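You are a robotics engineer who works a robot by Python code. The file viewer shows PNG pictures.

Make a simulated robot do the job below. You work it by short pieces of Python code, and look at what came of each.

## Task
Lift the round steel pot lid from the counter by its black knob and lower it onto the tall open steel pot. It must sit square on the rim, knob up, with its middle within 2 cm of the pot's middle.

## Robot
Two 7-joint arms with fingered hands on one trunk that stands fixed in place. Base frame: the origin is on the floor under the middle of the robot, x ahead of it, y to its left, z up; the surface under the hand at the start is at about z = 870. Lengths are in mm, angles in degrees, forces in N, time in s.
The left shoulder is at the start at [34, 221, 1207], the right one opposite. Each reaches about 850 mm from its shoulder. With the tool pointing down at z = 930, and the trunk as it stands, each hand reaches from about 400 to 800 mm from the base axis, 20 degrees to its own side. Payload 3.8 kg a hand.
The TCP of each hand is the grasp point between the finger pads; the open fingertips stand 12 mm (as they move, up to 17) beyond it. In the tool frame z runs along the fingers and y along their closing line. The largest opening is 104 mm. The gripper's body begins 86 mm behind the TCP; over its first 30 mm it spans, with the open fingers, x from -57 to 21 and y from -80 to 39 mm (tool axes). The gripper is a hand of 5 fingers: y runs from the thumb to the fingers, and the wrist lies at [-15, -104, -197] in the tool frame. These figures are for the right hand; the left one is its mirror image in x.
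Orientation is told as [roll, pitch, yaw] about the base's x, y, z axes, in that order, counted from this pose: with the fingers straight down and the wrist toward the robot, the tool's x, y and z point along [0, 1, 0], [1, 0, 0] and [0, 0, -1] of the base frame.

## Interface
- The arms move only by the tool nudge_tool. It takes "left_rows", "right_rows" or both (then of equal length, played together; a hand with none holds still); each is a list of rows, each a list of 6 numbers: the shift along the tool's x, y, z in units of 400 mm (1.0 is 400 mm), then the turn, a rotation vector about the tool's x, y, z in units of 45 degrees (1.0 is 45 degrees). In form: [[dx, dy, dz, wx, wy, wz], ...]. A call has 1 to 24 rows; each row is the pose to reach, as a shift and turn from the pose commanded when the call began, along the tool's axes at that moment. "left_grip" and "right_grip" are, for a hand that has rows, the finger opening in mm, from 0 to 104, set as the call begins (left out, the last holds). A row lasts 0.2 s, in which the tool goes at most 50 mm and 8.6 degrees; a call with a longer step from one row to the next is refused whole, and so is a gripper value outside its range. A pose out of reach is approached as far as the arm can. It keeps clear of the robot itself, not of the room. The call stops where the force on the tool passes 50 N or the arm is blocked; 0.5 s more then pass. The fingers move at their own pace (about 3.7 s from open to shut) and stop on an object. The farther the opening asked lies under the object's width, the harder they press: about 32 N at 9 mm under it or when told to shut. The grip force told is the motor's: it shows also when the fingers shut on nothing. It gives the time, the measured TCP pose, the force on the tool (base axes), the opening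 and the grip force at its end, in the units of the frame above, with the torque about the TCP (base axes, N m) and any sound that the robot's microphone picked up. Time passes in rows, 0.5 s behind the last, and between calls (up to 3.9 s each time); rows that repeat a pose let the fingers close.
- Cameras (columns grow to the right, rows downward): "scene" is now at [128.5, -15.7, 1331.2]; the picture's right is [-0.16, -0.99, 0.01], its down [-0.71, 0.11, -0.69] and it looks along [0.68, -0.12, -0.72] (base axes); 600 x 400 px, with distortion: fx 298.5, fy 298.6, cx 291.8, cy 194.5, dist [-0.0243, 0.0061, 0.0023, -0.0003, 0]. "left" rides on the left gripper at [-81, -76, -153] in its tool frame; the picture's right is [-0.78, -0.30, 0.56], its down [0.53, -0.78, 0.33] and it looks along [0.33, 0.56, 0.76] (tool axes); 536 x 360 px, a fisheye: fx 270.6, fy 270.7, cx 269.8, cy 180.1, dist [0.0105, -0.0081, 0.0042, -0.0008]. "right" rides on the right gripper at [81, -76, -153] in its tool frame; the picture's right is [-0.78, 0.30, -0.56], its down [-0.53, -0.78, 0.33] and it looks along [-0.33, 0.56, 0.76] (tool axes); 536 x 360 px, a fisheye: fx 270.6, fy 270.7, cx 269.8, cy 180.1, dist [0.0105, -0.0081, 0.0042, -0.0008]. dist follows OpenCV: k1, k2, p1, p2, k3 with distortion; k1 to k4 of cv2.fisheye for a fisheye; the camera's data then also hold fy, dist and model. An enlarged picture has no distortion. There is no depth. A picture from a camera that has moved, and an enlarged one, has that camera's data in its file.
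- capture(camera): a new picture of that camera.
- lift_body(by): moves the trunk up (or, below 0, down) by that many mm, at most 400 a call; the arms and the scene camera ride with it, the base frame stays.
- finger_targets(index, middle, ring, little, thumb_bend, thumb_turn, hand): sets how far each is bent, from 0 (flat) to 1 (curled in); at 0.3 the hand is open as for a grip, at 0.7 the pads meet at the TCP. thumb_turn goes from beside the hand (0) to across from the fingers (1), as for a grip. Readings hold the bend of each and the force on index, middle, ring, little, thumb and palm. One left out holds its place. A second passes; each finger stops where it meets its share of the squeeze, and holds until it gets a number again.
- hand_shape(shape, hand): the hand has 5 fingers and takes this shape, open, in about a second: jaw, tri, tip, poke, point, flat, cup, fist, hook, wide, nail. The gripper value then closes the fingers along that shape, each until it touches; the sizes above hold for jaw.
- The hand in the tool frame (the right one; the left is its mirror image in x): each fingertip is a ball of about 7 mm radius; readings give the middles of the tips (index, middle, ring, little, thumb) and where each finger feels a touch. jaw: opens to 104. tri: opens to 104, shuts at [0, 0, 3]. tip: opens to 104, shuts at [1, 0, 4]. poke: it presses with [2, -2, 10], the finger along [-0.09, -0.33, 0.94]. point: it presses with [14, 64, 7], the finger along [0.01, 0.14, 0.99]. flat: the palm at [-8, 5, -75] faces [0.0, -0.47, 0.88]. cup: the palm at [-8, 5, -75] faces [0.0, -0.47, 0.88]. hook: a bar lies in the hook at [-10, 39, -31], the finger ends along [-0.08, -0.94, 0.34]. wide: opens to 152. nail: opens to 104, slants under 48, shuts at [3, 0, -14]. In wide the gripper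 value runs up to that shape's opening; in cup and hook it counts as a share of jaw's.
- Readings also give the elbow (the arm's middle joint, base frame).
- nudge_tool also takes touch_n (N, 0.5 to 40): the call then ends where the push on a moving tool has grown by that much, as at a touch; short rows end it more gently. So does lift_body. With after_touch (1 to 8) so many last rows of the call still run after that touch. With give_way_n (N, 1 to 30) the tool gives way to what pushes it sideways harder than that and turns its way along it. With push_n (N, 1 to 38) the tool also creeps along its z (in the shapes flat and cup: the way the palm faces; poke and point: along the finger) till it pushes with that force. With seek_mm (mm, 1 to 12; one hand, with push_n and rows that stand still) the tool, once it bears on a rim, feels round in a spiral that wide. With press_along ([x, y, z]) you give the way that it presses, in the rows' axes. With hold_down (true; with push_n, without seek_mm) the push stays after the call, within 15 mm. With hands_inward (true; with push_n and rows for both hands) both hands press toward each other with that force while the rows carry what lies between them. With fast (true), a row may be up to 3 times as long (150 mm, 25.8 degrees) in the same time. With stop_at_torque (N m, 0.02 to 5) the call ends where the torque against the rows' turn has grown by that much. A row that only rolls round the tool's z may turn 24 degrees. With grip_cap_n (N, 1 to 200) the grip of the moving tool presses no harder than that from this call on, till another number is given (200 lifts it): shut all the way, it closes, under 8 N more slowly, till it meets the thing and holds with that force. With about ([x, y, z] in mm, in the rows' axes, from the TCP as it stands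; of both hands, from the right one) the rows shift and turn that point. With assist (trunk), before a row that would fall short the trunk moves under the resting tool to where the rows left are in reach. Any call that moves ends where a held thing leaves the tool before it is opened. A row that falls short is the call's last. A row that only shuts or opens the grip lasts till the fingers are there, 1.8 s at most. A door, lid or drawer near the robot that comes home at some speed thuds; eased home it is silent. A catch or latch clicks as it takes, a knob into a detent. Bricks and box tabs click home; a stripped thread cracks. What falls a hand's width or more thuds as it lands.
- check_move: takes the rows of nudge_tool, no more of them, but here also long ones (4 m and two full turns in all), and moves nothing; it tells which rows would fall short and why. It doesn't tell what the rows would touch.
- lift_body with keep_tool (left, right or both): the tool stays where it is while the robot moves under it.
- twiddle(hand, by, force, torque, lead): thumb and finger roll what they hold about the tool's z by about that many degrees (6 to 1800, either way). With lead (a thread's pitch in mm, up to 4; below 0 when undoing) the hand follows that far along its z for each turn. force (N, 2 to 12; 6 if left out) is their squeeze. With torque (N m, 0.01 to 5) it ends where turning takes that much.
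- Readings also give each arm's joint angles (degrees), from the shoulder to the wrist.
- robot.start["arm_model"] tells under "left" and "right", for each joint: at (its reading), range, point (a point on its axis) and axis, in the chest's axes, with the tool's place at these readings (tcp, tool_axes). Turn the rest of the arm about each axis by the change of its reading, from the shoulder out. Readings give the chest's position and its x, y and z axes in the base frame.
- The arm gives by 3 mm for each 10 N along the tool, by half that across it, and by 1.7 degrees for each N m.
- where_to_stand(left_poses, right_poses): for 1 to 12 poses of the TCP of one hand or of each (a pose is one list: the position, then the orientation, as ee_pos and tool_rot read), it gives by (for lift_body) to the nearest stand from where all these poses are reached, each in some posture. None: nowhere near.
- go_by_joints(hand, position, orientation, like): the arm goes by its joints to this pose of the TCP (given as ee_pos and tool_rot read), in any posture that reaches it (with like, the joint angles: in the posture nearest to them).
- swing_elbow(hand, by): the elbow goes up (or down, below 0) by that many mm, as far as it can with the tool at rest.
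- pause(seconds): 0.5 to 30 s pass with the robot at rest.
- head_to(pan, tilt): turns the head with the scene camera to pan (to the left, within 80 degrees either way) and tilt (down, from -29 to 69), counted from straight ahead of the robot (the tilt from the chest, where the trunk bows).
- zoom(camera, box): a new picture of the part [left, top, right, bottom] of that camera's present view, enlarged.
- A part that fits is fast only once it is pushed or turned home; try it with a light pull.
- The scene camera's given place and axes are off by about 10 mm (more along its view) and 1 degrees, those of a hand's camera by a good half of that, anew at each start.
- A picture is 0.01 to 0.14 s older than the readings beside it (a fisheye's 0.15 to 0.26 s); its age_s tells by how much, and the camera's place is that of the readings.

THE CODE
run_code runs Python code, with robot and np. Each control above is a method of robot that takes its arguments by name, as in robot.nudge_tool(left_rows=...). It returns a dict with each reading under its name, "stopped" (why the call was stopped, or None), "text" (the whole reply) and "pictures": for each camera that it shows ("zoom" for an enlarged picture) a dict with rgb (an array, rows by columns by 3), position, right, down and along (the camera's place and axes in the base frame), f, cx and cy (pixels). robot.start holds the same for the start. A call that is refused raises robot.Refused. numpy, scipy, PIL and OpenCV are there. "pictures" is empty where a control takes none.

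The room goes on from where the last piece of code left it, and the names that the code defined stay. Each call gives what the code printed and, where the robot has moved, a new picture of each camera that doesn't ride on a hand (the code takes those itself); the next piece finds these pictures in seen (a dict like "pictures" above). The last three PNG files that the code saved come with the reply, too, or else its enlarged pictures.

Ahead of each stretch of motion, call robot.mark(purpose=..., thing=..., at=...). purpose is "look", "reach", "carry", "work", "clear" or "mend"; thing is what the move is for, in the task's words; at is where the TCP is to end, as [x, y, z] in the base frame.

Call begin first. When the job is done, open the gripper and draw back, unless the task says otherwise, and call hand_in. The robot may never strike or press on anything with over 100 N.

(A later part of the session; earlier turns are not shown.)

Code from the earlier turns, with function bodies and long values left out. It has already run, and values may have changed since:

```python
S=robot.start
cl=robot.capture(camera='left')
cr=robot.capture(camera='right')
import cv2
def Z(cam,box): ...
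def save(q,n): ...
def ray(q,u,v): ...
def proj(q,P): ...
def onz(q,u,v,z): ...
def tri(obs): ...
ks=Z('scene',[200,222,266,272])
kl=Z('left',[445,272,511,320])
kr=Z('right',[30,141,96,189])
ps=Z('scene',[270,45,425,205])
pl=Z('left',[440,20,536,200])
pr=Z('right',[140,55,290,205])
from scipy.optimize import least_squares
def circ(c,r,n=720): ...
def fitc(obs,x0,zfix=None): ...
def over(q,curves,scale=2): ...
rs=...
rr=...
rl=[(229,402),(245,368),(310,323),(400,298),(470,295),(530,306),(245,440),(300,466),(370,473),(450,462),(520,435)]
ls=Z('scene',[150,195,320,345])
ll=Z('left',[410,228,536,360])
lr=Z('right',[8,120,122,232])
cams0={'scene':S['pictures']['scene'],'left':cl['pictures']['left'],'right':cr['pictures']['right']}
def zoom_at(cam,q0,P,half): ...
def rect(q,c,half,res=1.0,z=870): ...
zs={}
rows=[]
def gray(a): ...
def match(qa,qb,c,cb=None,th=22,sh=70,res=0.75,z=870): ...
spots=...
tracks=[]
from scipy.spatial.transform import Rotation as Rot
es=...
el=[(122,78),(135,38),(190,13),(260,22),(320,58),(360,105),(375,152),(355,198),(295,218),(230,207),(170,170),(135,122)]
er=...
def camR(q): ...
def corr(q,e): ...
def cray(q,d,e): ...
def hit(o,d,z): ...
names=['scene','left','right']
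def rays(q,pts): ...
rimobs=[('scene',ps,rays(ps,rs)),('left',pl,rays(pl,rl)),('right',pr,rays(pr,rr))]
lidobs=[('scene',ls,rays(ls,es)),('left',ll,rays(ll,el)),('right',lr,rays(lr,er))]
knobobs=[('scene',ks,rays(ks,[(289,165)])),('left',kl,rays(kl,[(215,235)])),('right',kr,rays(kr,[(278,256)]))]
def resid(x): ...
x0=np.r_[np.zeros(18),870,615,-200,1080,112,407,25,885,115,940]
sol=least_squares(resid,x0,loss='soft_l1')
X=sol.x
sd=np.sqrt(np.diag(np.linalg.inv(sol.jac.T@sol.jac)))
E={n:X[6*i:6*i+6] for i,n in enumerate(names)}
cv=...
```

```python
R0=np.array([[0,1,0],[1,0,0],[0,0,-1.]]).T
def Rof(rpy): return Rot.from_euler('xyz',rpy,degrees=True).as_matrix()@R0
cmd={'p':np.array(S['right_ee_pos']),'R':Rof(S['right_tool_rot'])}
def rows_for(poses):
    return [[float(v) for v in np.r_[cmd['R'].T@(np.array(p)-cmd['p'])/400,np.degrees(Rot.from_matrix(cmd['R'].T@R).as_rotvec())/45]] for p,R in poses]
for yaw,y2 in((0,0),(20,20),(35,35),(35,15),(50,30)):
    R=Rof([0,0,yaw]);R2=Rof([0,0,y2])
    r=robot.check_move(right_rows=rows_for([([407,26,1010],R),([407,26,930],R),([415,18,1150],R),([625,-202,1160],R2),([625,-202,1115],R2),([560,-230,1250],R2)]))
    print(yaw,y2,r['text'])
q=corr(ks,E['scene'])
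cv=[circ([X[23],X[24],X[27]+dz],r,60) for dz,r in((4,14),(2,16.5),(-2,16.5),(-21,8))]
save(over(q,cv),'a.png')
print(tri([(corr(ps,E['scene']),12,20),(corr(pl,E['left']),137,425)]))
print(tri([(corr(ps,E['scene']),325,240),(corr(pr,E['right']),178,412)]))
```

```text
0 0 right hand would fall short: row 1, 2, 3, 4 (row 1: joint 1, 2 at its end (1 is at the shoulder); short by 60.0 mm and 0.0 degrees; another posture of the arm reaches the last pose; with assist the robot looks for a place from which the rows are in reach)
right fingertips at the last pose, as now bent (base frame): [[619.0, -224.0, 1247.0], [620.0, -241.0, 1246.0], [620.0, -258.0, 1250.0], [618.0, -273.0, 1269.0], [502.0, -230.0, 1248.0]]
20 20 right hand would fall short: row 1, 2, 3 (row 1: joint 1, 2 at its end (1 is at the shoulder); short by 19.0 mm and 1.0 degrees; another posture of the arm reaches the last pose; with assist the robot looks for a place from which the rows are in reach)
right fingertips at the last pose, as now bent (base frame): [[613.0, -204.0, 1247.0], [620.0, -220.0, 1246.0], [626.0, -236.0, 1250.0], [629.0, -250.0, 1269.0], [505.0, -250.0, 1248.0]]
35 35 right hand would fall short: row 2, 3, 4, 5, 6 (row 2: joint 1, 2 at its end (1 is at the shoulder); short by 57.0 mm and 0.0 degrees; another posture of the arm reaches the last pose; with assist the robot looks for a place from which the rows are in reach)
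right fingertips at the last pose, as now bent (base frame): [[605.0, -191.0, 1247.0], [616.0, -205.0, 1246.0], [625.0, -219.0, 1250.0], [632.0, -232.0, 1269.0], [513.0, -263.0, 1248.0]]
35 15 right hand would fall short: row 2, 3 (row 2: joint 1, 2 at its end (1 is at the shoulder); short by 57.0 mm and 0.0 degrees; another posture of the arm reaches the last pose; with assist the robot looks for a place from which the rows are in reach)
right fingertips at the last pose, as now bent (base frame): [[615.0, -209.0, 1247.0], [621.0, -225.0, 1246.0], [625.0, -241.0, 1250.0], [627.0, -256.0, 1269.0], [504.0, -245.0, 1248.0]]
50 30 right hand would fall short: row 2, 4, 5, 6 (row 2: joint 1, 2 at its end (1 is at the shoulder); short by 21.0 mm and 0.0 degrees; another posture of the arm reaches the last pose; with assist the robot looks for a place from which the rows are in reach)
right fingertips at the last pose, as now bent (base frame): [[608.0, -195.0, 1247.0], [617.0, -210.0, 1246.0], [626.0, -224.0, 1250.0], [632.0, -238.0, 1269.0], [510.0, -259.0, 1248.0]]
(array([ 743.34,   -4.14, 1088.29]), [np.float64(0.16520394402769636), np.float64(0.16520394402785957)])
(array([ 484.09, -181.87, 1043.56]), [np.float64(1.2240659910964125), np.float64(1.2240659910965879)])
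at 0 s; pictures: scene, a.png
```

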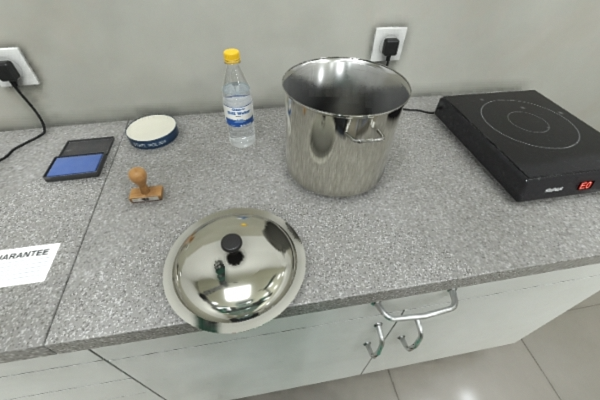

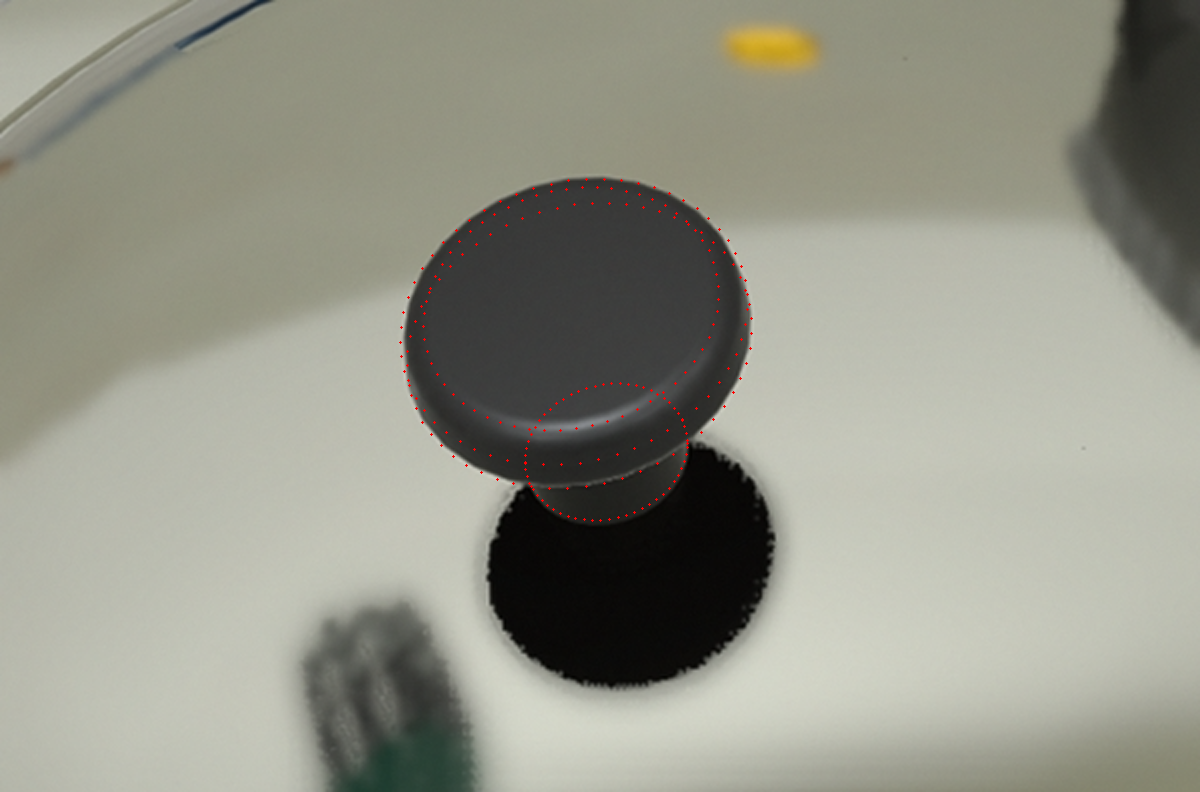

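```python
for yaw,y2 in((60,60),(70,70),(70,40),(80,50),(90,90),(90,60),(60,0)):
    R=Rof([0,0,yaw]);R2=Rof([0,0,y2])
    r=robot.check_move(right_rows=rows_for([([407,26,1010],R),([407,26,930],R),([415,18,1150],R),([625,-202,1160],R2),([625,-202,1115],R2),([600,-230,1220],R2)]))
    print('R',yaw,y2,r['text'].split('\n')[0])
cs=dict(cmd); cmd.update(p=np.array(S['left_ee_pos']),R=Rof(S['left_tool_rot']))
for yaw,y2 in((0,0),(-20,-30),(-40,-40),(-60,-60)):
    R=Rof([0,0,yaw]);R2=Rof([0,0,y2])
    r=robot.check_move(left_rows=rows_for([([407,26,1010],R),([407,26,930],R),([415,18,1150],R),([625,-202,1160],R2),([625,-202,1115],R2),([600,-170,1220],R2)]))
    print('L',yaw,y2,r['text'].split('\n')[0])
cmd.update(cs)
AM=S['arm_model']['right']; CP=np.array(S['chest position']); CA=np.array(S['chest axes']).T
def fk(qd,AM=AM):
    R=np.eye(3);t=np.zeros(3);pts=[]
    for i in range(7):
        a=np.array(AM['axis'][i]);a=a/np.linalg.norm(a);p=np.array(AM['point'][i]);pts.append(CP+CA@(R@p+t))
        Ri=Rot.from_rotvec(a*np.radians(qd[i]-AM['at'][i])).as_matrix(); t=R@(p-Ri@p)+t; R=R@Ri
    return CP+CA@(R@np.array(AM['tcp'])+t),CA@R@np.array(AM['tool_axes']).T,np.array(pts)
print(fk(AM['at']))
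lo,hi=np.array(AM['range']).T
def ik(p,R,q0,w=0.02):
    def f(q):
        P,Q,_=fk(q); return np.r_[P-p,np.degrees(Rot.from_matrix(Q@R.T).as_rotvec())*4,w*(q-q0)]
    s=least_squares(f,np.clip(q0,lo+1,hi-1),bounds=(lo,hi)); return s.x,np.linalg.norm(s.fun[:6])
rng=np.random.default_rng(0)
for yaw in(0,30,60,90):
  for P in([407,26,930],[415,18,1150],[625,-202,1160]):
    sols=[]
    for k in range(25):
        q,e=ik(np.array(P),Rof([0,0,yaw]),rng.uniform(lo,hi))
        if e<1: sols.append((np.minimum(q-lo,hi-q).min(),q))
    for sg in(1,-1):
        ss=sorted([s for s in sols if s[1][5]*sg>0],key=lambda s:-s[0])
        if ss: print(yaw,P,round(ss[0][0]),ss[0][1].round(),fk(ss[0][1])[2][3].round())
```

```text
R 60 60 right hand would fall short: row 2, 4, 5, 6 (row 2: joint 1, 2 at its end (1 is at the shoulder); short by 11.0 mm and 0.0 degrees; another posture of the arm reaches the last pose; with assist the robot looks for a place from which the rows are in reach)
R 70 70 right hand would fall short: row 2, 3, 4, 5, 6 (row 2: joint 1, 2 at its end (1 is at the shoulder); short by 15.0 mm and 0.0 degrees; another posture of the arm reaches the last pose; with assist the robot looks for a place from which the rows are in reach)
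R 70 40 right hand would fall short: row 2, 3, 4, 5, 6 (row 2: joint 1, 2 at its end (1 is at the shoulder); short by 15.0 mm and 0.0 degrees; another posture of the arm reaches the last pose; with assist the robot looks for a place from which the rows are in reach)
R 80 50 right hand would fall short: row 1, 2, 3, 4, 5, 6 (row 1: joint 1, 7 at its end (1 is at the shoulder); short by 68.0 mm and 14.0 degrees; another posture of the arm reaches the last pose; with assist the robot looks for a place from which the rows are in reach)
R 90 90 right hand would fall short: row 1, 2, 3, 4, 5, 6 (row 1: joint 1, 7 at its end (1 is at the shoulder); short by 120.0 mm and 28.0 degrees; the last pose is in reach with the trunk moved by 50.0 mm; with assist the robot looks for a place from which the rows are in reach)
R 90 60 right hand would fall short: row 1, 2, 3, 4, 5, 6 (row 1: joint 1, 7 at its end (1 is at the shoulder); short by 120.0 mm and 28.0 degrees; another posture of the arm reaches the last pose; with assist the robot looks for a place from which the rows are in reach)
R 60 0 right hand would fall short: row 2 (row 2: joint 1, 2 at its end (1 is at the shoulder); short by 11.0 mm and 0.0 degrees; another posture of the arm reaches the last pose; with assist the robot looks for a place from which the rows are in reach)
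L 0 0 left hand would fall short: row 4, 5, 6 (row 4: joint 2 at its end (1 is at the shoulder); short by 37.0 mm and 0.0 degrees; the last pose is in reach with the trunk moved by 100.0 mm; with assist the robot looks for a place from which the rows are in reach)
L -20 -30 left hand would fall short: row 4, 5 (row 4: joint 2 at its end (1 is at the shoulder); short by 19.0 mm and 1.0 degrees; another posture of the arm reaches the last pose; with assist the robot looks for a place from which the rows are in reach)
L -40 -40 left hand would fall short: row 4, 5, 6 (row 4: joint 2 at its end (1 is at the shoulder); short by 21.0 mm and 0.0 degrees; another posture of the arm reaches the last pose; with assist the robot looks for a place from which the rows are in reach)
L -60 -60 left hand would fall short: row 4, 5, 6 (row 4: joint 2 at its end (1 is at the shoulder); short by 37.0 mm and 0.0 degrees; no clear posture reaches the last pose from here; it does with the tool turned by [-8.0, -29.0, 0.0] degrees about the base axes; with assist the robot looks for a place from which the rows are in reach)
(array([ 352.17, -245.85, 1296.1 ]), array([[ 0.,  1., -0.],
       [ 1., -0.,  0.],
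       [ 0., -0., -1.]]), array([[  33.02, -151.12, 1207.14],
       [  32.99, -220.22, 1207.14],
       [  16.5 , -291.21, 1255.65],
       [  -0.22, -449.71, 1387.06],
       [  83.49, -400.75, 1437.05],
       [ 247.73, -260.82, 1493.35],
       [ 280.82, -260.83, 1449.38]]))
0 [407, 26, 930] 24 [ 101.   22. -109.  120. -131.   81.  -74.] [ 314. -303. 1226.]
0 [407, 26, 930] 24 [  92.   24. -102.  120.   45.  -86.  101.] [ 311. -312. 1189.]
0 [415, 18, 1150] 29 [ 139.   24. -106.  115.  -89.   75.  -90.] [ 238. -315. 1395.]
0 [415, 18, 1150] 29 [128.  26. -96. 115.  84. -84.  90.] [ 264. -323. 1356.]
0 [625, -202, 1160] 0 [ -39.  147.   45.   81.  -73.   52. -141.] [ 225. -362. 1378.]
0 [625, -202, 1160] 33 [ 128.   40. -114.   81.   91.  -64.   41.] [ 241. -388. 1328.]
30 [407, 26, 930] 22 [  94.   34. -103.  122. -134.   63. -109.] [ 291. -360. 1195.]
30 [407, 26, 930] 22 [ 117.   25. -125.  122.   50.  -48.   88.] [ 294. -321. 1296.]
30 [415, 18, 1150] 26 [ 130.   35. -101.  118.  -90.   64. -123.] [ 243. -364. 1352.]
30 [415, 18, 1150] 26 [ 136.   34. -106.  118.   93.  -60.   57.] [ 233. -361. 1370.]
30 [625, -202, 1160] 0 [143. -18. 147.  73.  69.  60. 112.] [ 239. -146. 1402.]
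30 [625, -202, 1160] 40 [ 122.   43. -107.   73.  109.  -60.   -1.] [ 244. -398. 1305.]
60 [407, 26, 930] 26 [ 112.   33. -121.  117. -110.   31. -144.] [ 285. -358. 1268.]
60 [407, 26, 930] 27 [ 72.  39. -81. 117.  61. -58.  19.] [ 260. -383. 1118.]
60 [415, 18, 1150] 9 [ 103.   38.  -75.  112.  -87.   71. -163.] [ 277. -378. 1249.]
60 [415, 18, 1150] 32 [121.  40. -95. 112. 105. -58.  15.] [ 252. -383. 1315.]
60 [625, -202, 1160] 35 [ 121.   35. -112.   55.  -43.   70.  133.] [ 267. -366. 1308.]
60 [625, -202, 1160] 34 [103.  36. -77.  55. 109. -81. -40.] [ 281. -370. 1252.]
90 [407, 26, 930] 24 [  45.   23.  -46.  106. -112.   84.  148.] [ 226. -315. 1008.]
90 [407, 26, 930] 30 [ 44.  22. -44. 106.  67. -85. -32.] [ 224. -312. 1004.]
90 [415, 18, 1150] 21 [118.  36. -95. 101. -53.  62. 151.] [ 266. -369. 1306.]
90 [415, 18, 1150] 23 [ 80.  25. -48. 101.  94. -92. -17.] [ 303. -322. 1154.]
at 0 s; pictures: scene
```

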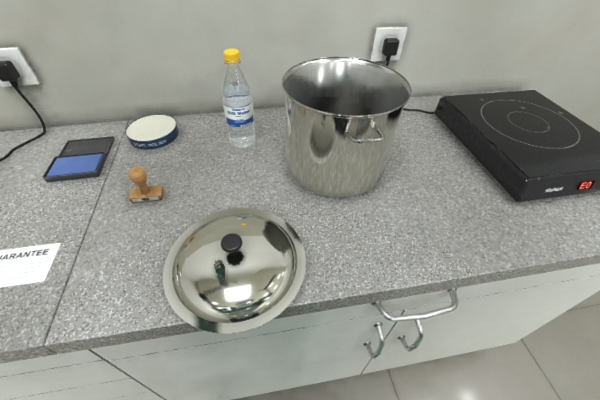

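```python
q0=np.array(S['right_joint angles'])
def sim(q1):
    for s in np.linspace(0,1,9):
        P,Q,pts=fk(q0+s*(q1-q0)); print('   ',P.round(),'tilt',round(np.degrees(np.arccos(np.clip(-Q[2,2],-1,1)))),'elbow',pts[3].round(),'wrist',pts[5].round(),'cam',(P+Q@[81,-76,-153]).round())
for yaw,seed in((20,[90,35,-90,122,-110,76,-115]),(20,[110,35,-105,122,-115,66,-105]),(30,[95,35,-95,120,70,-65,45])):
    q1,e=ik(np.array([407,26,1030]),Rof([0,0,yaw]),np.array(seed,float)); print(yaw,q1.round(),round(e,2)); sim(q1)
    q=q1
    for P,y in(([407,26,930],yaw),([415,18,1150],yaw),([520,-90,1165],yaw/2),([625,-202,1160],0),([625,-202,1115],0),([600,-220,1220],0)):
        q,e=ik(np.array(P),Rof([0,0,y]),q); print('  ->',P,y,q.round(),round(e,2),fk(q)[2][3].round())
```

```text
20 [  96.   33.  -88.  124. -123.   81. -106.] 0.0
    [ 352. -246. 1296.] tilt 1 elbow [  -0. -450. 1387.] wrist [ 247. -261. 1493.] cam [ 276. -165. 1449.]
    [ 370. -297. 1270.] tilt 9 elbow [   0. -484. 1331.] wrist [ 260. -330. 1462.] cam [ 301. -232. 1434.]
    [ 391. -313. 1226.] tilt 17 elbow [  19. -506. 1274.] wrist [ 282. -366. 1415.] cam [ 330. -269. 1400.]
    [ 416. -293. 1180.] tilt 23 elbow [  56. -512. 1224.] wrist [ 314. -365. 1366.] cam [ 361. -266. 1359.]
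    [ 437. -242. 1139.] tilt 26 elbow [ 105. -504. 1188.] wrist [ 347. -327. 1325.] cam [ 387. -226. 1321.]
    [ 448. -170. 1108.] tilt 25 elbow [ 160. -482. 1169.] wrist [ 369. -261. 1296.] cam [ 398. -156. 1290.]
    [ 444.  -93. 1082.] tilt 20 elbow [ 215. -448. 1169.] wrist [ 371. -178. 1276.] cam [ 388.  -71. 1262.]
    [ 428.  -24. 1058.] tilt 12 elbow [ 261. -403. 1186.] wrist [ 351.  -94. 1256.] cam [ 355.   12. 1229.]
    [ 407.   26. 1030.] tilt 1 elbow [ 295. -352. 1216.] wrist [ 314.  -24. 1227.] cam [ 308.   76. 1183.]
  -> [407, 26, 930] 20 [  87.   32.  -98.  122. -138.   74. -101.] 0.0 [ 293. -350. 1169.]
  -> [415, 18, 1150] 20 [ 105.   31.  -75.  118. -107.   89. -114.] 0.01 [ 291. -348. 1262.]
  -> [520, -90, 1165] 10.0 [ 104.   42.  -75.  104. -107.   86. -128.] 0.0 [ 266. -393. 1253.]
  -> [625, -202, 1160] 0 [ 103.   42.  -77.   81. -110.   80. -142.] 0.01 [ 266. -394. 1248.]
  -> [625, -202, 1115] 0 [  99.   44.  -79.   85. -112.   76. -139.] 0.0 [ 262. -403. 1230.]
  -> [600, -220, 1220] 0 [ 108.   44.  -74.   82. -106.   87. -144.] 0.0 [ 254. -403. 1269.]
20 [ 113.   31. -102.  124. -116.   70.  -99.] 0.0
    [ 352. -246. 1296.] tilt 1 elbow [  -0. -450. 1387.] wrist [ 247. -261. 1493.] cam [ 276. -165. 1449.]
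    [ 371. -295. 1274.] tilt 12 elbow [  -3. -485. 1328.] wrist [ 257. -334. 1462.] cam [ 300. -236. 1439.]
    [ 395. -305. 1235.] tilt 22 elbow [  17. -506. 1270.] wrist [ 279. -371. 1415.] cam [ 328. -273. 1409.]
    [ 421. -275. 1194.] tilt 29 elbow [  57. -512. 1223.] wrist [ 313. -364. 1368.] cam [ 360. -266. 1373.]
    [ 442. -211. 1161.] tilt 32 elbow [ 111. -503. 1194.] wrist [ 347. -319. 1332.] cam [ 385. -217. 1341.]
    [ 448. -131. 1134.] tilt 31 elbow [ 170. -479. 1187.] wrist [ 367. -245. 1309.] cam [ 393. -139. 1315.]
    [ 438.  -54. 1106.] tilt 25 elbow [ 224. -443. 1203.] wrist [ 365. -159. 1290.] cam [ 378.  -50. 1285.]
    [ 419.    3. 1071.] tilt 14 elbow [ 264. -398. 1237.] wrist [ 343.  -80. 1265.] cam [ 344.   27. 1243.]
    [ 407.   26. 1030.] tilt 1 elbow [ 287. -347. 1283.] wrist [ 314.  -24. 1227.] cam [ 308.   76. 1183.]
  -> [407, 26, 930] 20 [ 102.   29. -111.  122. -133.   66.  -92.] 0.0 [ 302. -336. 1231.]
  -> [415, 18, 1150] 20 [ 119.   33.  -88.  118.  -99.   79. -112.] 0.01 [ 271. -355. 1314.]
  -> [520, -90, 1165] 10.0 [ 117.   43.  -90.  104. -100.   77. -126.] 0.0 [ 250. -397. 1296.]
  -> [625, -202, 1160] 0 [ 114.   43.  -93.   81. -101.   73. -140.] 0.01 [ 255. -397. 1282.]
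  -> [625, -202, 1115] 0 [ 110.   45.  -95.   85. -104.   69. -137.] 0.0 [ 254. -404. 1266.]
  -> [600, -220, 1220] 0 [ 119.   45.  -90.   82.  -98.   80. -143.] 0.0 [ 240. -406. 1301.]
30 [ 99.  36. -91. 124.  61. -71.  64.] 0.0
    [ 352. -246. 1296.] tilt 1 elbow [  -0. -450. 1387.] wrist [ 247. -261. 1493.] cam [ 276. -165. 1449.]
    [ 372. -189. 1330.] tilt 50 elbow [  -1. -484. 1332.] wrist [ 259. -330. 1462.] cam [ 311. -242. 1501.]
    [ 398. -177. 1404.] tilt 99 elbow [  16. -505. 1277.] wrist [ 281. -367. 1416.] cam [ 359. -341. 1488.]
    [ 445. -207. 1450.] tilt 138 elbow [  51. -512. 1228.] wrist [ 312. -367. 1368.] cam [ 415. -387. 1399.]
    [ 511. -221. 1428.] tilt 136 elbow [  99. -506. 1194.] wrist [ 344. -331. 1328.] cam [ 447. -334. 1290.]
    [ 564. -173. 1347.] tilt 101 elbow [ 153. -486. 1176.] wrist [ 367. -268. 1298.] cam [ 429. -219. 1223.]
    [ 562.  -76. 1239.] tilt 63 elbow [ 207. -455. 1177.] wrist [ 372. -188. 1277.] cam [ 377. -103. 1208.]
    [ 498.    7. 1127.] tilt 29 elbow [ 253. -414. 1195.] wrist [ 356. -107. 1256.] cam [ 329.  -11. 1210.]
    [ 407.   26. 1030.] tilt 1 elbow [ 287. -366. 1227.] wrist [ 324.  -39. 1227.] cam [ 301.   58. 1183.]
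  -> [407, 26, 930] 30 [ 89.  35. -99. 122.  45. -65.  69.] 0.0 [ 288. -363. 1178.]
  -> [415, 18, 1150] 30 [107.  35. -77. 118.  78. -81.  55.] 0.01 [ 282. -363. 1268.]
  -> [520, -90, 1165] 15.0 [107.  43. -79. 104.  77. -81.  47.] 0.0 [ 259. -399. 1262.]
  -> [625, -202, 1160] 0 [106.  42. -81.  81.  73. -78.  39.] 0.0 [ 263. -396. 1257.]
  -> [625, -202, 1115] 0 [102.  45. -83.  85.  70. -74.  42.] 0.0 [ 259. -404. 1240.]
  -> [600, -220, 1220] 0 [111.  45. -79.  82.  76. -85.  36.] 0.0 [ 250. -405. 1278.]
at 0 s; pictures: none, as the robot has not moved
```

```python
YAW=20
q1,e=ik(np.array([407,28,1130]),Rof([0,0,YAW]),np.array([98,33,-78,122,-112,88,-112.])); print(q1.round(),e); sim(q1)
box=np.array([[x,y,z] for x in(-58,24) for y in(-68,74) for z in(-129,15)])
zmin=min((fk(q0+s*(q1-q0))[0]+box@fk(q0+s*(q1-q0))[1].T)[:,2].min() for s in np.linspace(0,1,30)); print('lowest point',zmin)
assert zmin>1100
def show(r):
    print({k:v for k,v in r.items() if (k.startswith('right') or k in('t','stopped','chest position') or 'sound' in k)})
robot.mark(purpose='reach',thing='black knob of the pot lid',at=[407,28,932])
r=robot.hand_shape(shape='tri',hand='right'); show(r)
r=robot.go_by_joints(hand='right',position=[407,28,1130],orientation=[0,0,YAW],like=[float(v) for v in q1]); print(r['text'])
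cmd.update(p=np.array([407,28,1130.]),R=Rof([0,0,YAW]))
c1={n:robot.capture(camera=n)['pictures'][n] for n in names}
save(np.vstack([c1['left']['rgb'],c1['right']['rgb']]),'a.png')
```

```text
[ 102.   30.  -75.  120. -110.   90. -112.] 0.0009491096879715039
    [ 352. -246. 1296.] tilt 1 elbow [  -0. -450. 1387.] wrist [ 247. -261. 1493.] cam [ 276. -165. 1449.]
    [ 363. -293. 1281.] tilt 10 elbow [  -1. -485. 1330.] wrist [ 252. -329. 1472.] cam [ 292. -231. 1445.]
    [ 381. -308. 1252.] tilt 19 elbow [  19. -506. 1272.] wrist [ 269. -369. 1436.] cam [ 314. -269. 1424.]
    [ 403. -290. 1219.] tilt 25 elbow [  58. -512. 1224.] wrist [ 299. -373. 1399.] cam [ 341. -272. 1397.]
    [ 425. -242. 1192.] tilt 28 elbow [ 110. -503. 1191.] wrist [ 333. -341. 1371.] cam [ 367. -237. 1372.]
    [ 438. -175. 1174.] tilt 27 elbow [ 168. -479. 1177.] wrist [ 359. -279. 1356.] cam [ 382. -172. 1355.]
    [ 438.  -99. 1161.] tilt 22 elbow [ 223. -443. 1184.] wrist [ 366. -196. 1350.] cam [ 377.  -88. 1340.]
    [ 425.  -28. 1148.] tilt 13 elbow [ 268. -396. 1210.] wrist [ 350. -106. 1344.] cam [ 350.    0. 1319.]
    [ 407.   28. 1130.] tilt 1 elbow [ 297. -341. 1247.] wrist [ 314.  -22. 1327.] cam [ 308.   78. 1283.]
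lowest point 1114.9988911948803
{'stopped': None, 't': 0.9, 'right_ee_pos': [351.9, -247.0, 1295.2], 'right_tool_rot': [0.0, 0.0, 0.0], 'right_wrist_force': [-0.1, 0.6, -0.5], 'right_ft_torque': [0.0, -0.04, 0.01], 'right_gripper_width': 102.1, 'right_finger_force': 0.1, 'right_shape': 'tri', 'right_bend': [0.31, 0.3, 0.93, 0.92, 0.3, 0.97], 'right_finger forces': [0.0, 0.0, 0.0, 0.0, 0.1, 0.0], 'right_fingertips': [[9.3, 58.8, 2.9], [-8.9, 58.4, 4.0], [-25.0, -6.5, -52.1], [-37.5, -8.3, -55.7], [-0.1, -58.9, 2.1]], 'right_joint angles': [23.6, 125.8, 25.3, 120.6, -58.8, 76.0, -139.7], 'right_elbow': [0.4, -449.3, 1385.0], 'chest position': [-6.5, 0.9, 1210.2]}
Traceback (most recent call last):
  File "code11", line 11, in <module>
    r=robot.go_by_joints(hand='right',position=[407,28,1130],orientation=[0,0,YAW],like=[float(v) for v in q1]); print(r['text'])
Refused: it found no way there; nothing moved
at 1 s; pictures: scene
```

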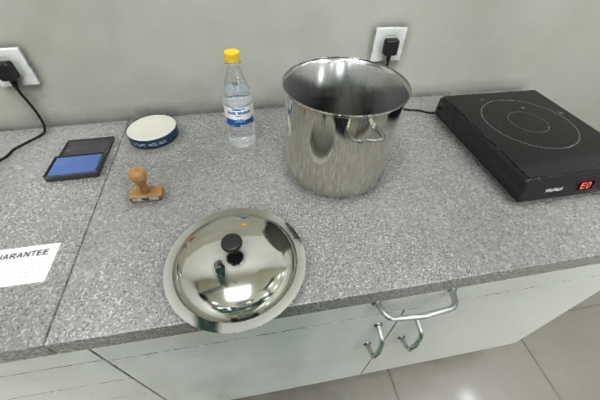

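```python
def potclear(q1):
    g=np.array([[x,y,z] for x in(-58,-17,24) for y in(-68,0,74) for z in(-60,15)])
    m=1e9
    for s in np.linspace(0,1,40):
        P,Q,_=fk(q0+s*(q1-q0)); W=P+g@Q.T
        dr=np.maximum(np.linalg.norm(W[:,:2]-[625,-202],axis=1)-150,0); dz=np.maximum(W[:,2]-1072,0); m=min(m,np.hypot(dr,dz).min())
    return m
done=False
for P,yaw,seed in (([407,28,1090],20,[113,31,-102,124,-116,70,-99]),([407,28,1090],30,[120,33,-105,122,-105,60,-115]),([415,10,1090],20,[125,30,-112,122,-105,60,-98]),([425,-10,1100],20,[120,33,-105,122,-105,60,-105]),([440,-50,1130],20,[120,33,-105,122,-105,60,-105])):
    q1,e=ik(np.array(P),Rof([0,0,yaw]),np.array(seed,float)); pc=potclear(q1); print(P,yaw,q1.round(),round(e,2),'clear',round(pc))
    if pc<25: continue
    try:
        r=robot.go_by_joints(hand='right',position=P,orientation=[0,0,yaw],like=[float(v) for v in q1]); print(r['text']); done=True
        YAW=yaw; cmd.update(p=np.array(P,float),R=Rof([0,0,yaw])); break
    except robot.Refused as ex: print('  refused',ex)
if done:
    c1={n:robot.capture(camera=n)['pictures'][n] for n in names}
    save(np.vstack([c1['left']['rgb'],c1['right']['rgb']]),'a.png')
```

```text
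[407, 28, 1090] 20 [ 117.   32.  -96.  122. -106.   73. -104.] 0.0 clear 42
  refused it found no way there; nothing moved
[407, 28, 1090] 30 [ 123.   34. -102.  122. -101.   62. -115.] 0.0 clear 62
  refused it found no way there; nothing moved
[415, 10, 1090] 20 [ 130.   33. -109.  123. -101.   63. -105.] 0.0 clear 62
  refused it found no way there; nothing moved
[425, -10, 1100] 20 [ 126.   38. -104.  123. -101.   66. -110.] 0.0 clear 48
  refused it found no way there; nothing moved
[440, -50, 1130] 20 [ 127.   45. -102.  121.  -96.   68. -120.] 0.0 clear 43
t: 4.6
left_ee_pos: [547.9, 162.7, 1290.2]
left_tool_rot: [0.0, 0.0, -0.1]
left_wrist_force: [0.7, 0.1, 0.3]
left_ft_torque: [-0.03, -0.02, 0.03]
left_gripper_width: 103.6
left_finger_force: 0.1
left_shape: jaw
left_bend: [0.3, 0.3, 0.3, 0.3, 0.3, 0.97]
left_finger forces: [0.0, 0.0, 0.0, 0.0, 0.0, 0.0]
left_fingertips: [[-6.4, 58.6, 2.8], [10.7, 58.7, 4.1], [27.1, 60.1, 0.9], [42.7, 56.5, -18.7], [-1.0, -59.1, 1.9]]
left_joint angles: [100.0, 30.2, -46.3, 84.6, 58.5, -110.6, 37.8]
left_elbow: [291.7, 350.6, 1248.9]
right_ee_pos: [440.7, -49.4, 1129.9]
right_tool_rot: [0.2, -0.1, 20.1]
right_wrist_force: [-0.1, 0.0, 0.8]
right_ft_torque: [-0.01, 0.02, -0.04]
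right_gripper_width: 102.1
right_finger_force: 0.1
right_shape: tri
right_bend: [0.31, 0.3, 0.95, 0.96, 0.3, 0.97]
right_finger forces: [0.0, 0.1, 0.0, 0.0, 0.0, 0.0]
right_fingertips: [[9.3, 58.8, 2.9], [-8.9, 58.4, 4.0], [-24.6, -6.4, -55.5], [-37.1, -8.6, -61.9], [-0.1, -60.3, 2.5]]
right_joint angles: [124.8, 45.4, -99.2, 121.3, -97.1, 69.1, -120.0]
right_elbow: [231.2, -409.0, 1316.5]
trunk travel left (down, up): [-281.0, 175.0]
chest position: [-6.4, 1.0, 1209.8]
chest axes: [[0.9966, 0.0, -0.0826], [0.0, 1.0, -0.0001], [0.0826, 0.0001, 0.9966]]
head pan, tilt: [-9.4, 41.4]
at 5 s; pictures: scene, a.png
```

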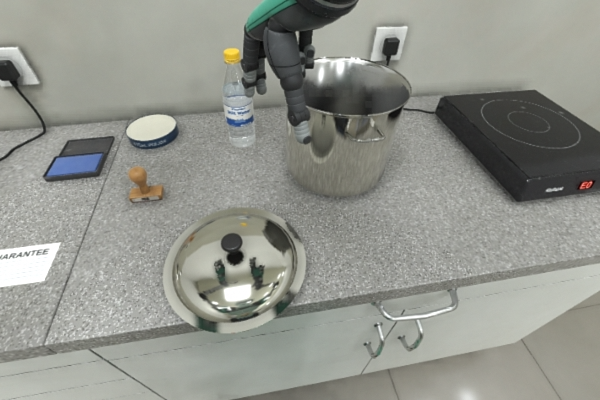

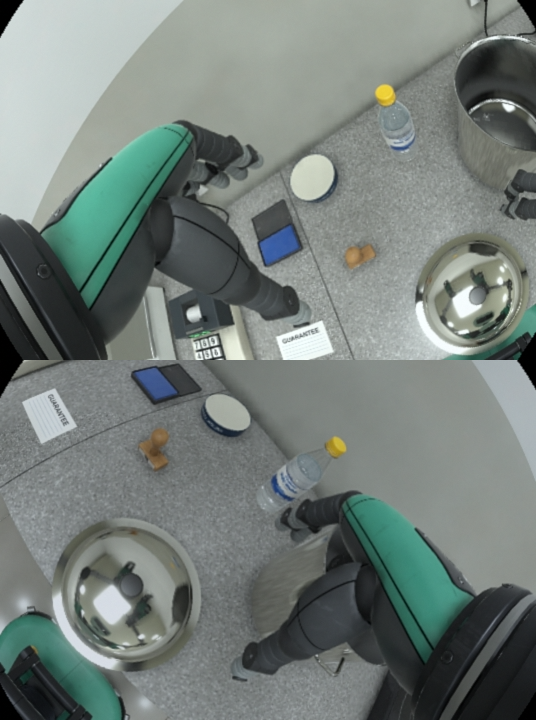

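```python
views={'scene':('scene',cams0['scene']),'left':('left',cams0['left']),'right':('right',cams0['right'])}
def add_view(key,cam,q):
    views[key]=(cam,q); n=0
    for s,tr in tracks:
        ref='right' if 'right' in tr else 'left'
        P=hit(*cray(cams0[ref],tr[ref],E[ref]),X[18])[0]
        z=zoom_at(cam,q,P,40)
        if z is None: continue
        m,P2=match(corr(zs[s,ref],E[ref]),corr(z,E[cam]),P[:2],sh=40,z=X[18])
        if m>0.6:
            tr[key]=ray(z,*proj(corr(z,E[cam]),P2)[0]); print(s,round(m,2),(P2-P).round(1))
add_view('r1','right',c1['right'])
kr1=Z('right',[108,203,154,248]); save(kr1,'a.png')
save(over(corr(c1['right'],E['right']),[circ(X[23:26],X[26],120),circ([X[23],X[24],X[27]],16.5,40)]),'b.png')
fs=Z('scene',[230,50,330,150]); 
Pm=np.array(r['right_ee_pos']);Rm=Rof(r['right_tool_rot']);tips=Pm+np.array(r['right_fingertips'])@Rm.T
def ball(q,c,rad=7,n=24):
    d=c-q['position'];d/=np.linalg.norm(d);a=np.cross(d,[0,0,1.]);a/=np.linalg.norm(a);b=np.cross(d,a);t=np.linspace(0,2*np.pi,n)[:,None];return c+rad*(np.cos(t)*a+np.sin(t)*b)
save(over(corr(fs,E['scene']),[ball(fs,t) for t in tips]),'c.png')
for yaw,y2 in((20,0),(20,10),(30,5),(10,0)):
    R=Rof([0,0,yaw]);R2=Rof([0,0,y2])
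    rr_=robot.check_move(right_rows=rows_for([([407,26,1000],R),([407,26,925],R),([410,22,1030],R),([440,-10,1150],R),([625,-202,1160],R2),([625,-202,1110],R2),([600,-220,1220],R2)]))
    print(yaw,y2,rr_['text'].split('\n')[0])
```

```text
(580, 30) 0.94 [1. 2. 0.]
(450, -150) 0.92 [1.3 1.5 0. ]
(570, 120) 0.96 [0.7 2.  0. ]
(440, 200) 0.95 [0.4 1.4 0. ]
(680, -30) 0.98 [1.7 2.3 0. ]
(660, 100) 0.95 [1.1 2.4 0. ]
(430, -250) 0.96 [1.5 1.1 0. ]
(560, 260) 0.94 [0.2 1.9 0. ]
(520, -110) 0.97 [1.4 1.7 0. ]
(520, -380) 0.95 [2.2 1.1 0. ]
(770, 80) 0.94 [1.6 2.6 0. ]
(600, -40) 0.97 [1.4 2.  0. ]
(500, 170) 0.94 [0.5 1.8 0. ]
(360, -170) 0.95 [1.3 1.2 0. ]
(680, 190) 0.97 [0.8 2.5 0. ]
(570, 380) 0.96 [-0.2  1.7  0. ]
(420, 260) 0.98 [0.  1.3 0. ]
20 0 every row is in reach
20 10 every row is in reach
30 5 every row is in reach
10 0 every row is in reach
at 5 s; pictures: scene, a.png, b.png, c.png
```

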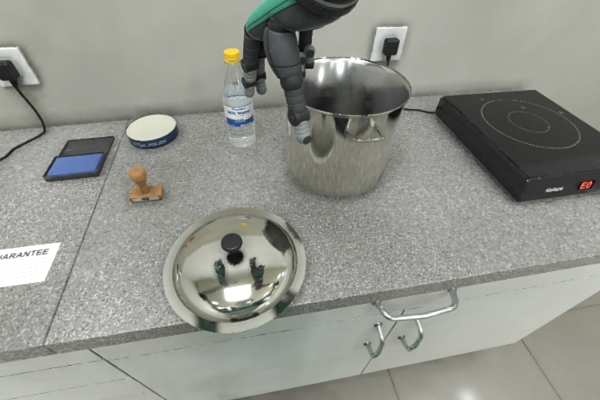

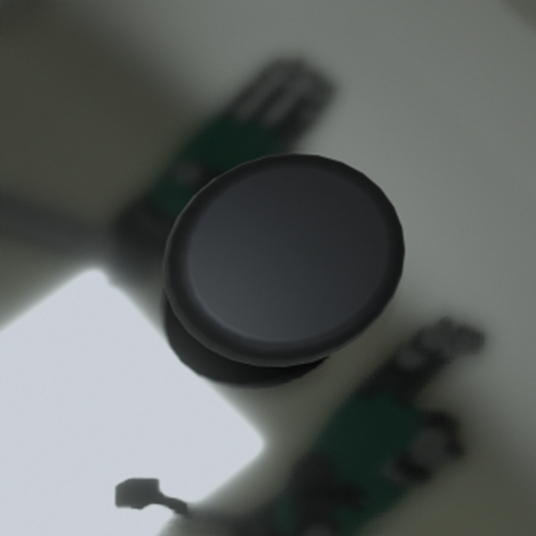

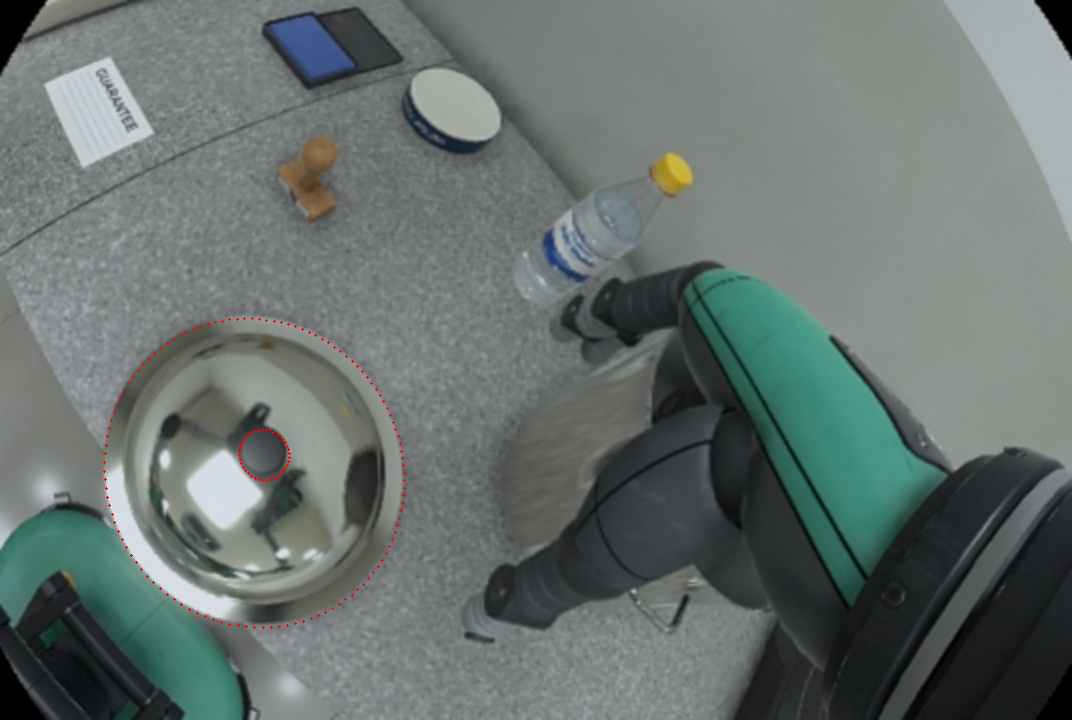

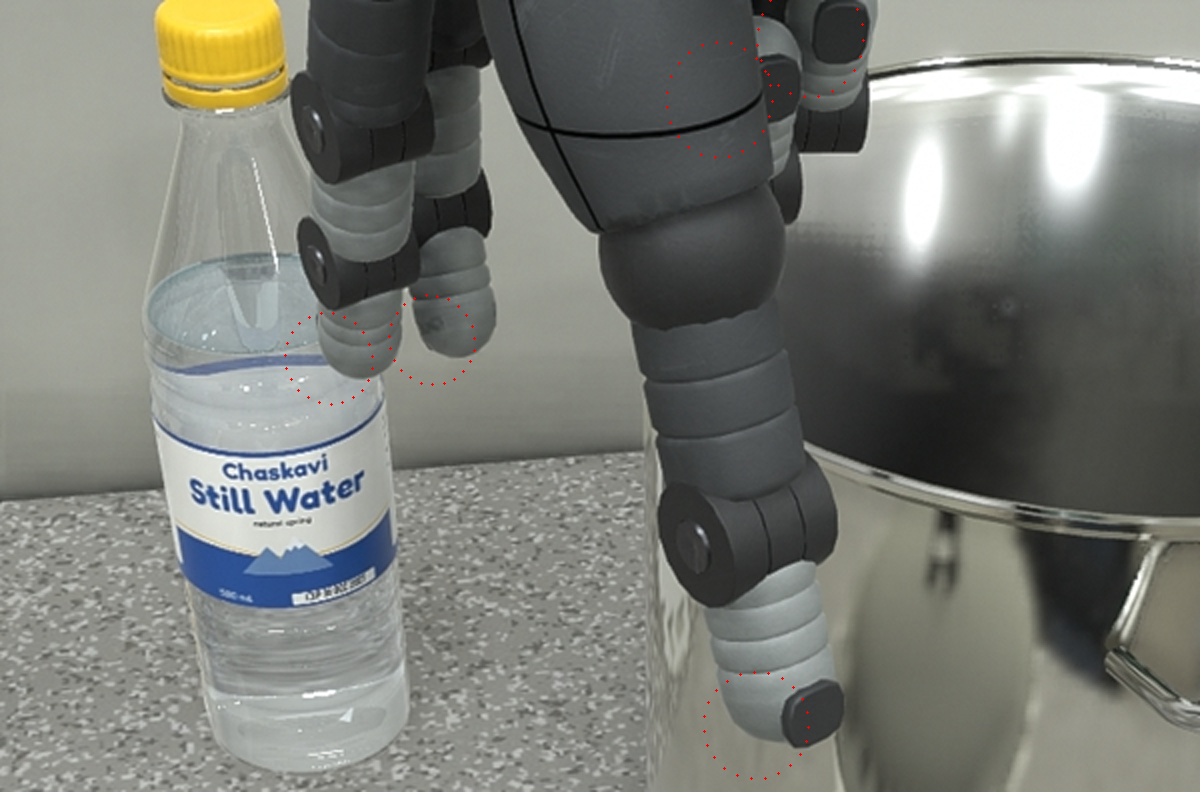

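```python
knobobs=[('scene',ks,rays(ks,[(289,165)])),('left',kl,rays(kl,[(215,235)])),('right',kr,rays(kr,[(278,256)])),('r1',kr1,rays(kr1,[(285,260)]))]
tipobs=[('scene',fs,ray(fs,180,169),tips[0]),('scene',fs,ray(fs,227.5,158.5),tips[1]),('scene',fs,ray(fs,389,346),tips[4])]
def solve():
    global X,E,EV
    extra=[k for k in views if views[k][0]=='right']
    def unpack(x):
        E={n:x[6*i:6*i+6] for i,n in enumerate(names)}
        EV={k:E[views[k][0]]+(x[28+6*extra.index(k):34+6*extra.index(k)] if k in extra else 0) for k in views}; return E,EV
    def resid(x):
        E,EV=unpack(x); zc=x[18]; rim=x[19:23]; lid=x[23:27]; zk=x[27]
        r=[E['scene']/np.array([6,6,12,.6,.6,.6]),E['left']/np.array([3.5,3.5,5,.35,.35,.35]),E['right']/np.array([3.5,3.5,5,.35,.35,.35]),[(zc-870)/6],x[28:]/np.tile([.6,.6,.6,.1,.1,.1],len(extra))]
        for s,tr in tracks:
            P=np.array([hit(*cray(views[c][1],d,EV[c]),zc)[0,:2] for c,d in tr.items()]); r.append(((P-P.mean(0))/0.4).ravel())
        for obs,cc in((rimobs,rim),(lidobs,lid)):
            for c,q,d in obs:
                P=hit(*cray(q,d,EV[c]),cc[2]); r.append((np.linalg.norm(P[:,:2]-cc[:2],axis=1)-cc[3])/1.5)
        for c,q,d in knobobs: r.append((hit(*cray(q,d,EV[c]),zk)[0,:2]-lid[:2])/0.5)
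        for c,q,d,T in tipobs:
            o,dd=cray(q,d,EV[c]); r.append(np.cross(T-o,dd[0])/1.2)
        return np.concatenate(r)
    sol=least_squares(resid,np.r_[X[:28],np.zeros(6*len(extra))],loss='soft_l1',f_scale=2); X=sol.x; E,EV=unpack(X)
    sd=np.sqrt(np.diag(np.linalg.inv(sol.jac.T@sol.jac)))
    print(X[:18].reshape(3,6));print('counter, rim, lid, knob z',X[18:28]);print(sd[18:28]);print(X[28:]);print(np.sqrt(np.mean(sol.fun**2)),np.abs(sol.fun).max())
solve()
fr=Z('right',[215,125,335,335])
save(over(corr(fr,EV['r1']),[ball(fr,t) for t in tips[[0,1,4]]]),'a.png')
save(over(corr(fs,E['scene']),[ball(fs,t) for t in tips]),'b.png')
fl=Z('left',[490,165,536,230]); save(over(corr(fl,E['left']),[ball(fl,t) for t in tips[[0,1,4]]]),'c.png')
```

```text
[[-2.08 11.02 15.58 -0.25 -0.12  0.38]
 [-0.06  5.03  7.16  0.01 -0.02 -0.19]
 [-0.55 -1.6  -4.81 -0.14 -0.41 -0.27]]
counter, rim, lid, knob z [ 873.56  624.19 -198.29 1065.39  115.01  405.3    30.14  879.87  116.26  930.1 ]
[2.66 3.6  1.34 2.09 0.62 2.82 0.85 2.79 0.61 2.6 ]
[-0.03  0.03 -0.22  0.05  0.03 -0.09  0.01 -0.07  0.15 -0.07 -0.06  0.06]
0.5255204185274107 2.2301515437695323
at 5 s; pictures: a.png, b.png, c.png
```

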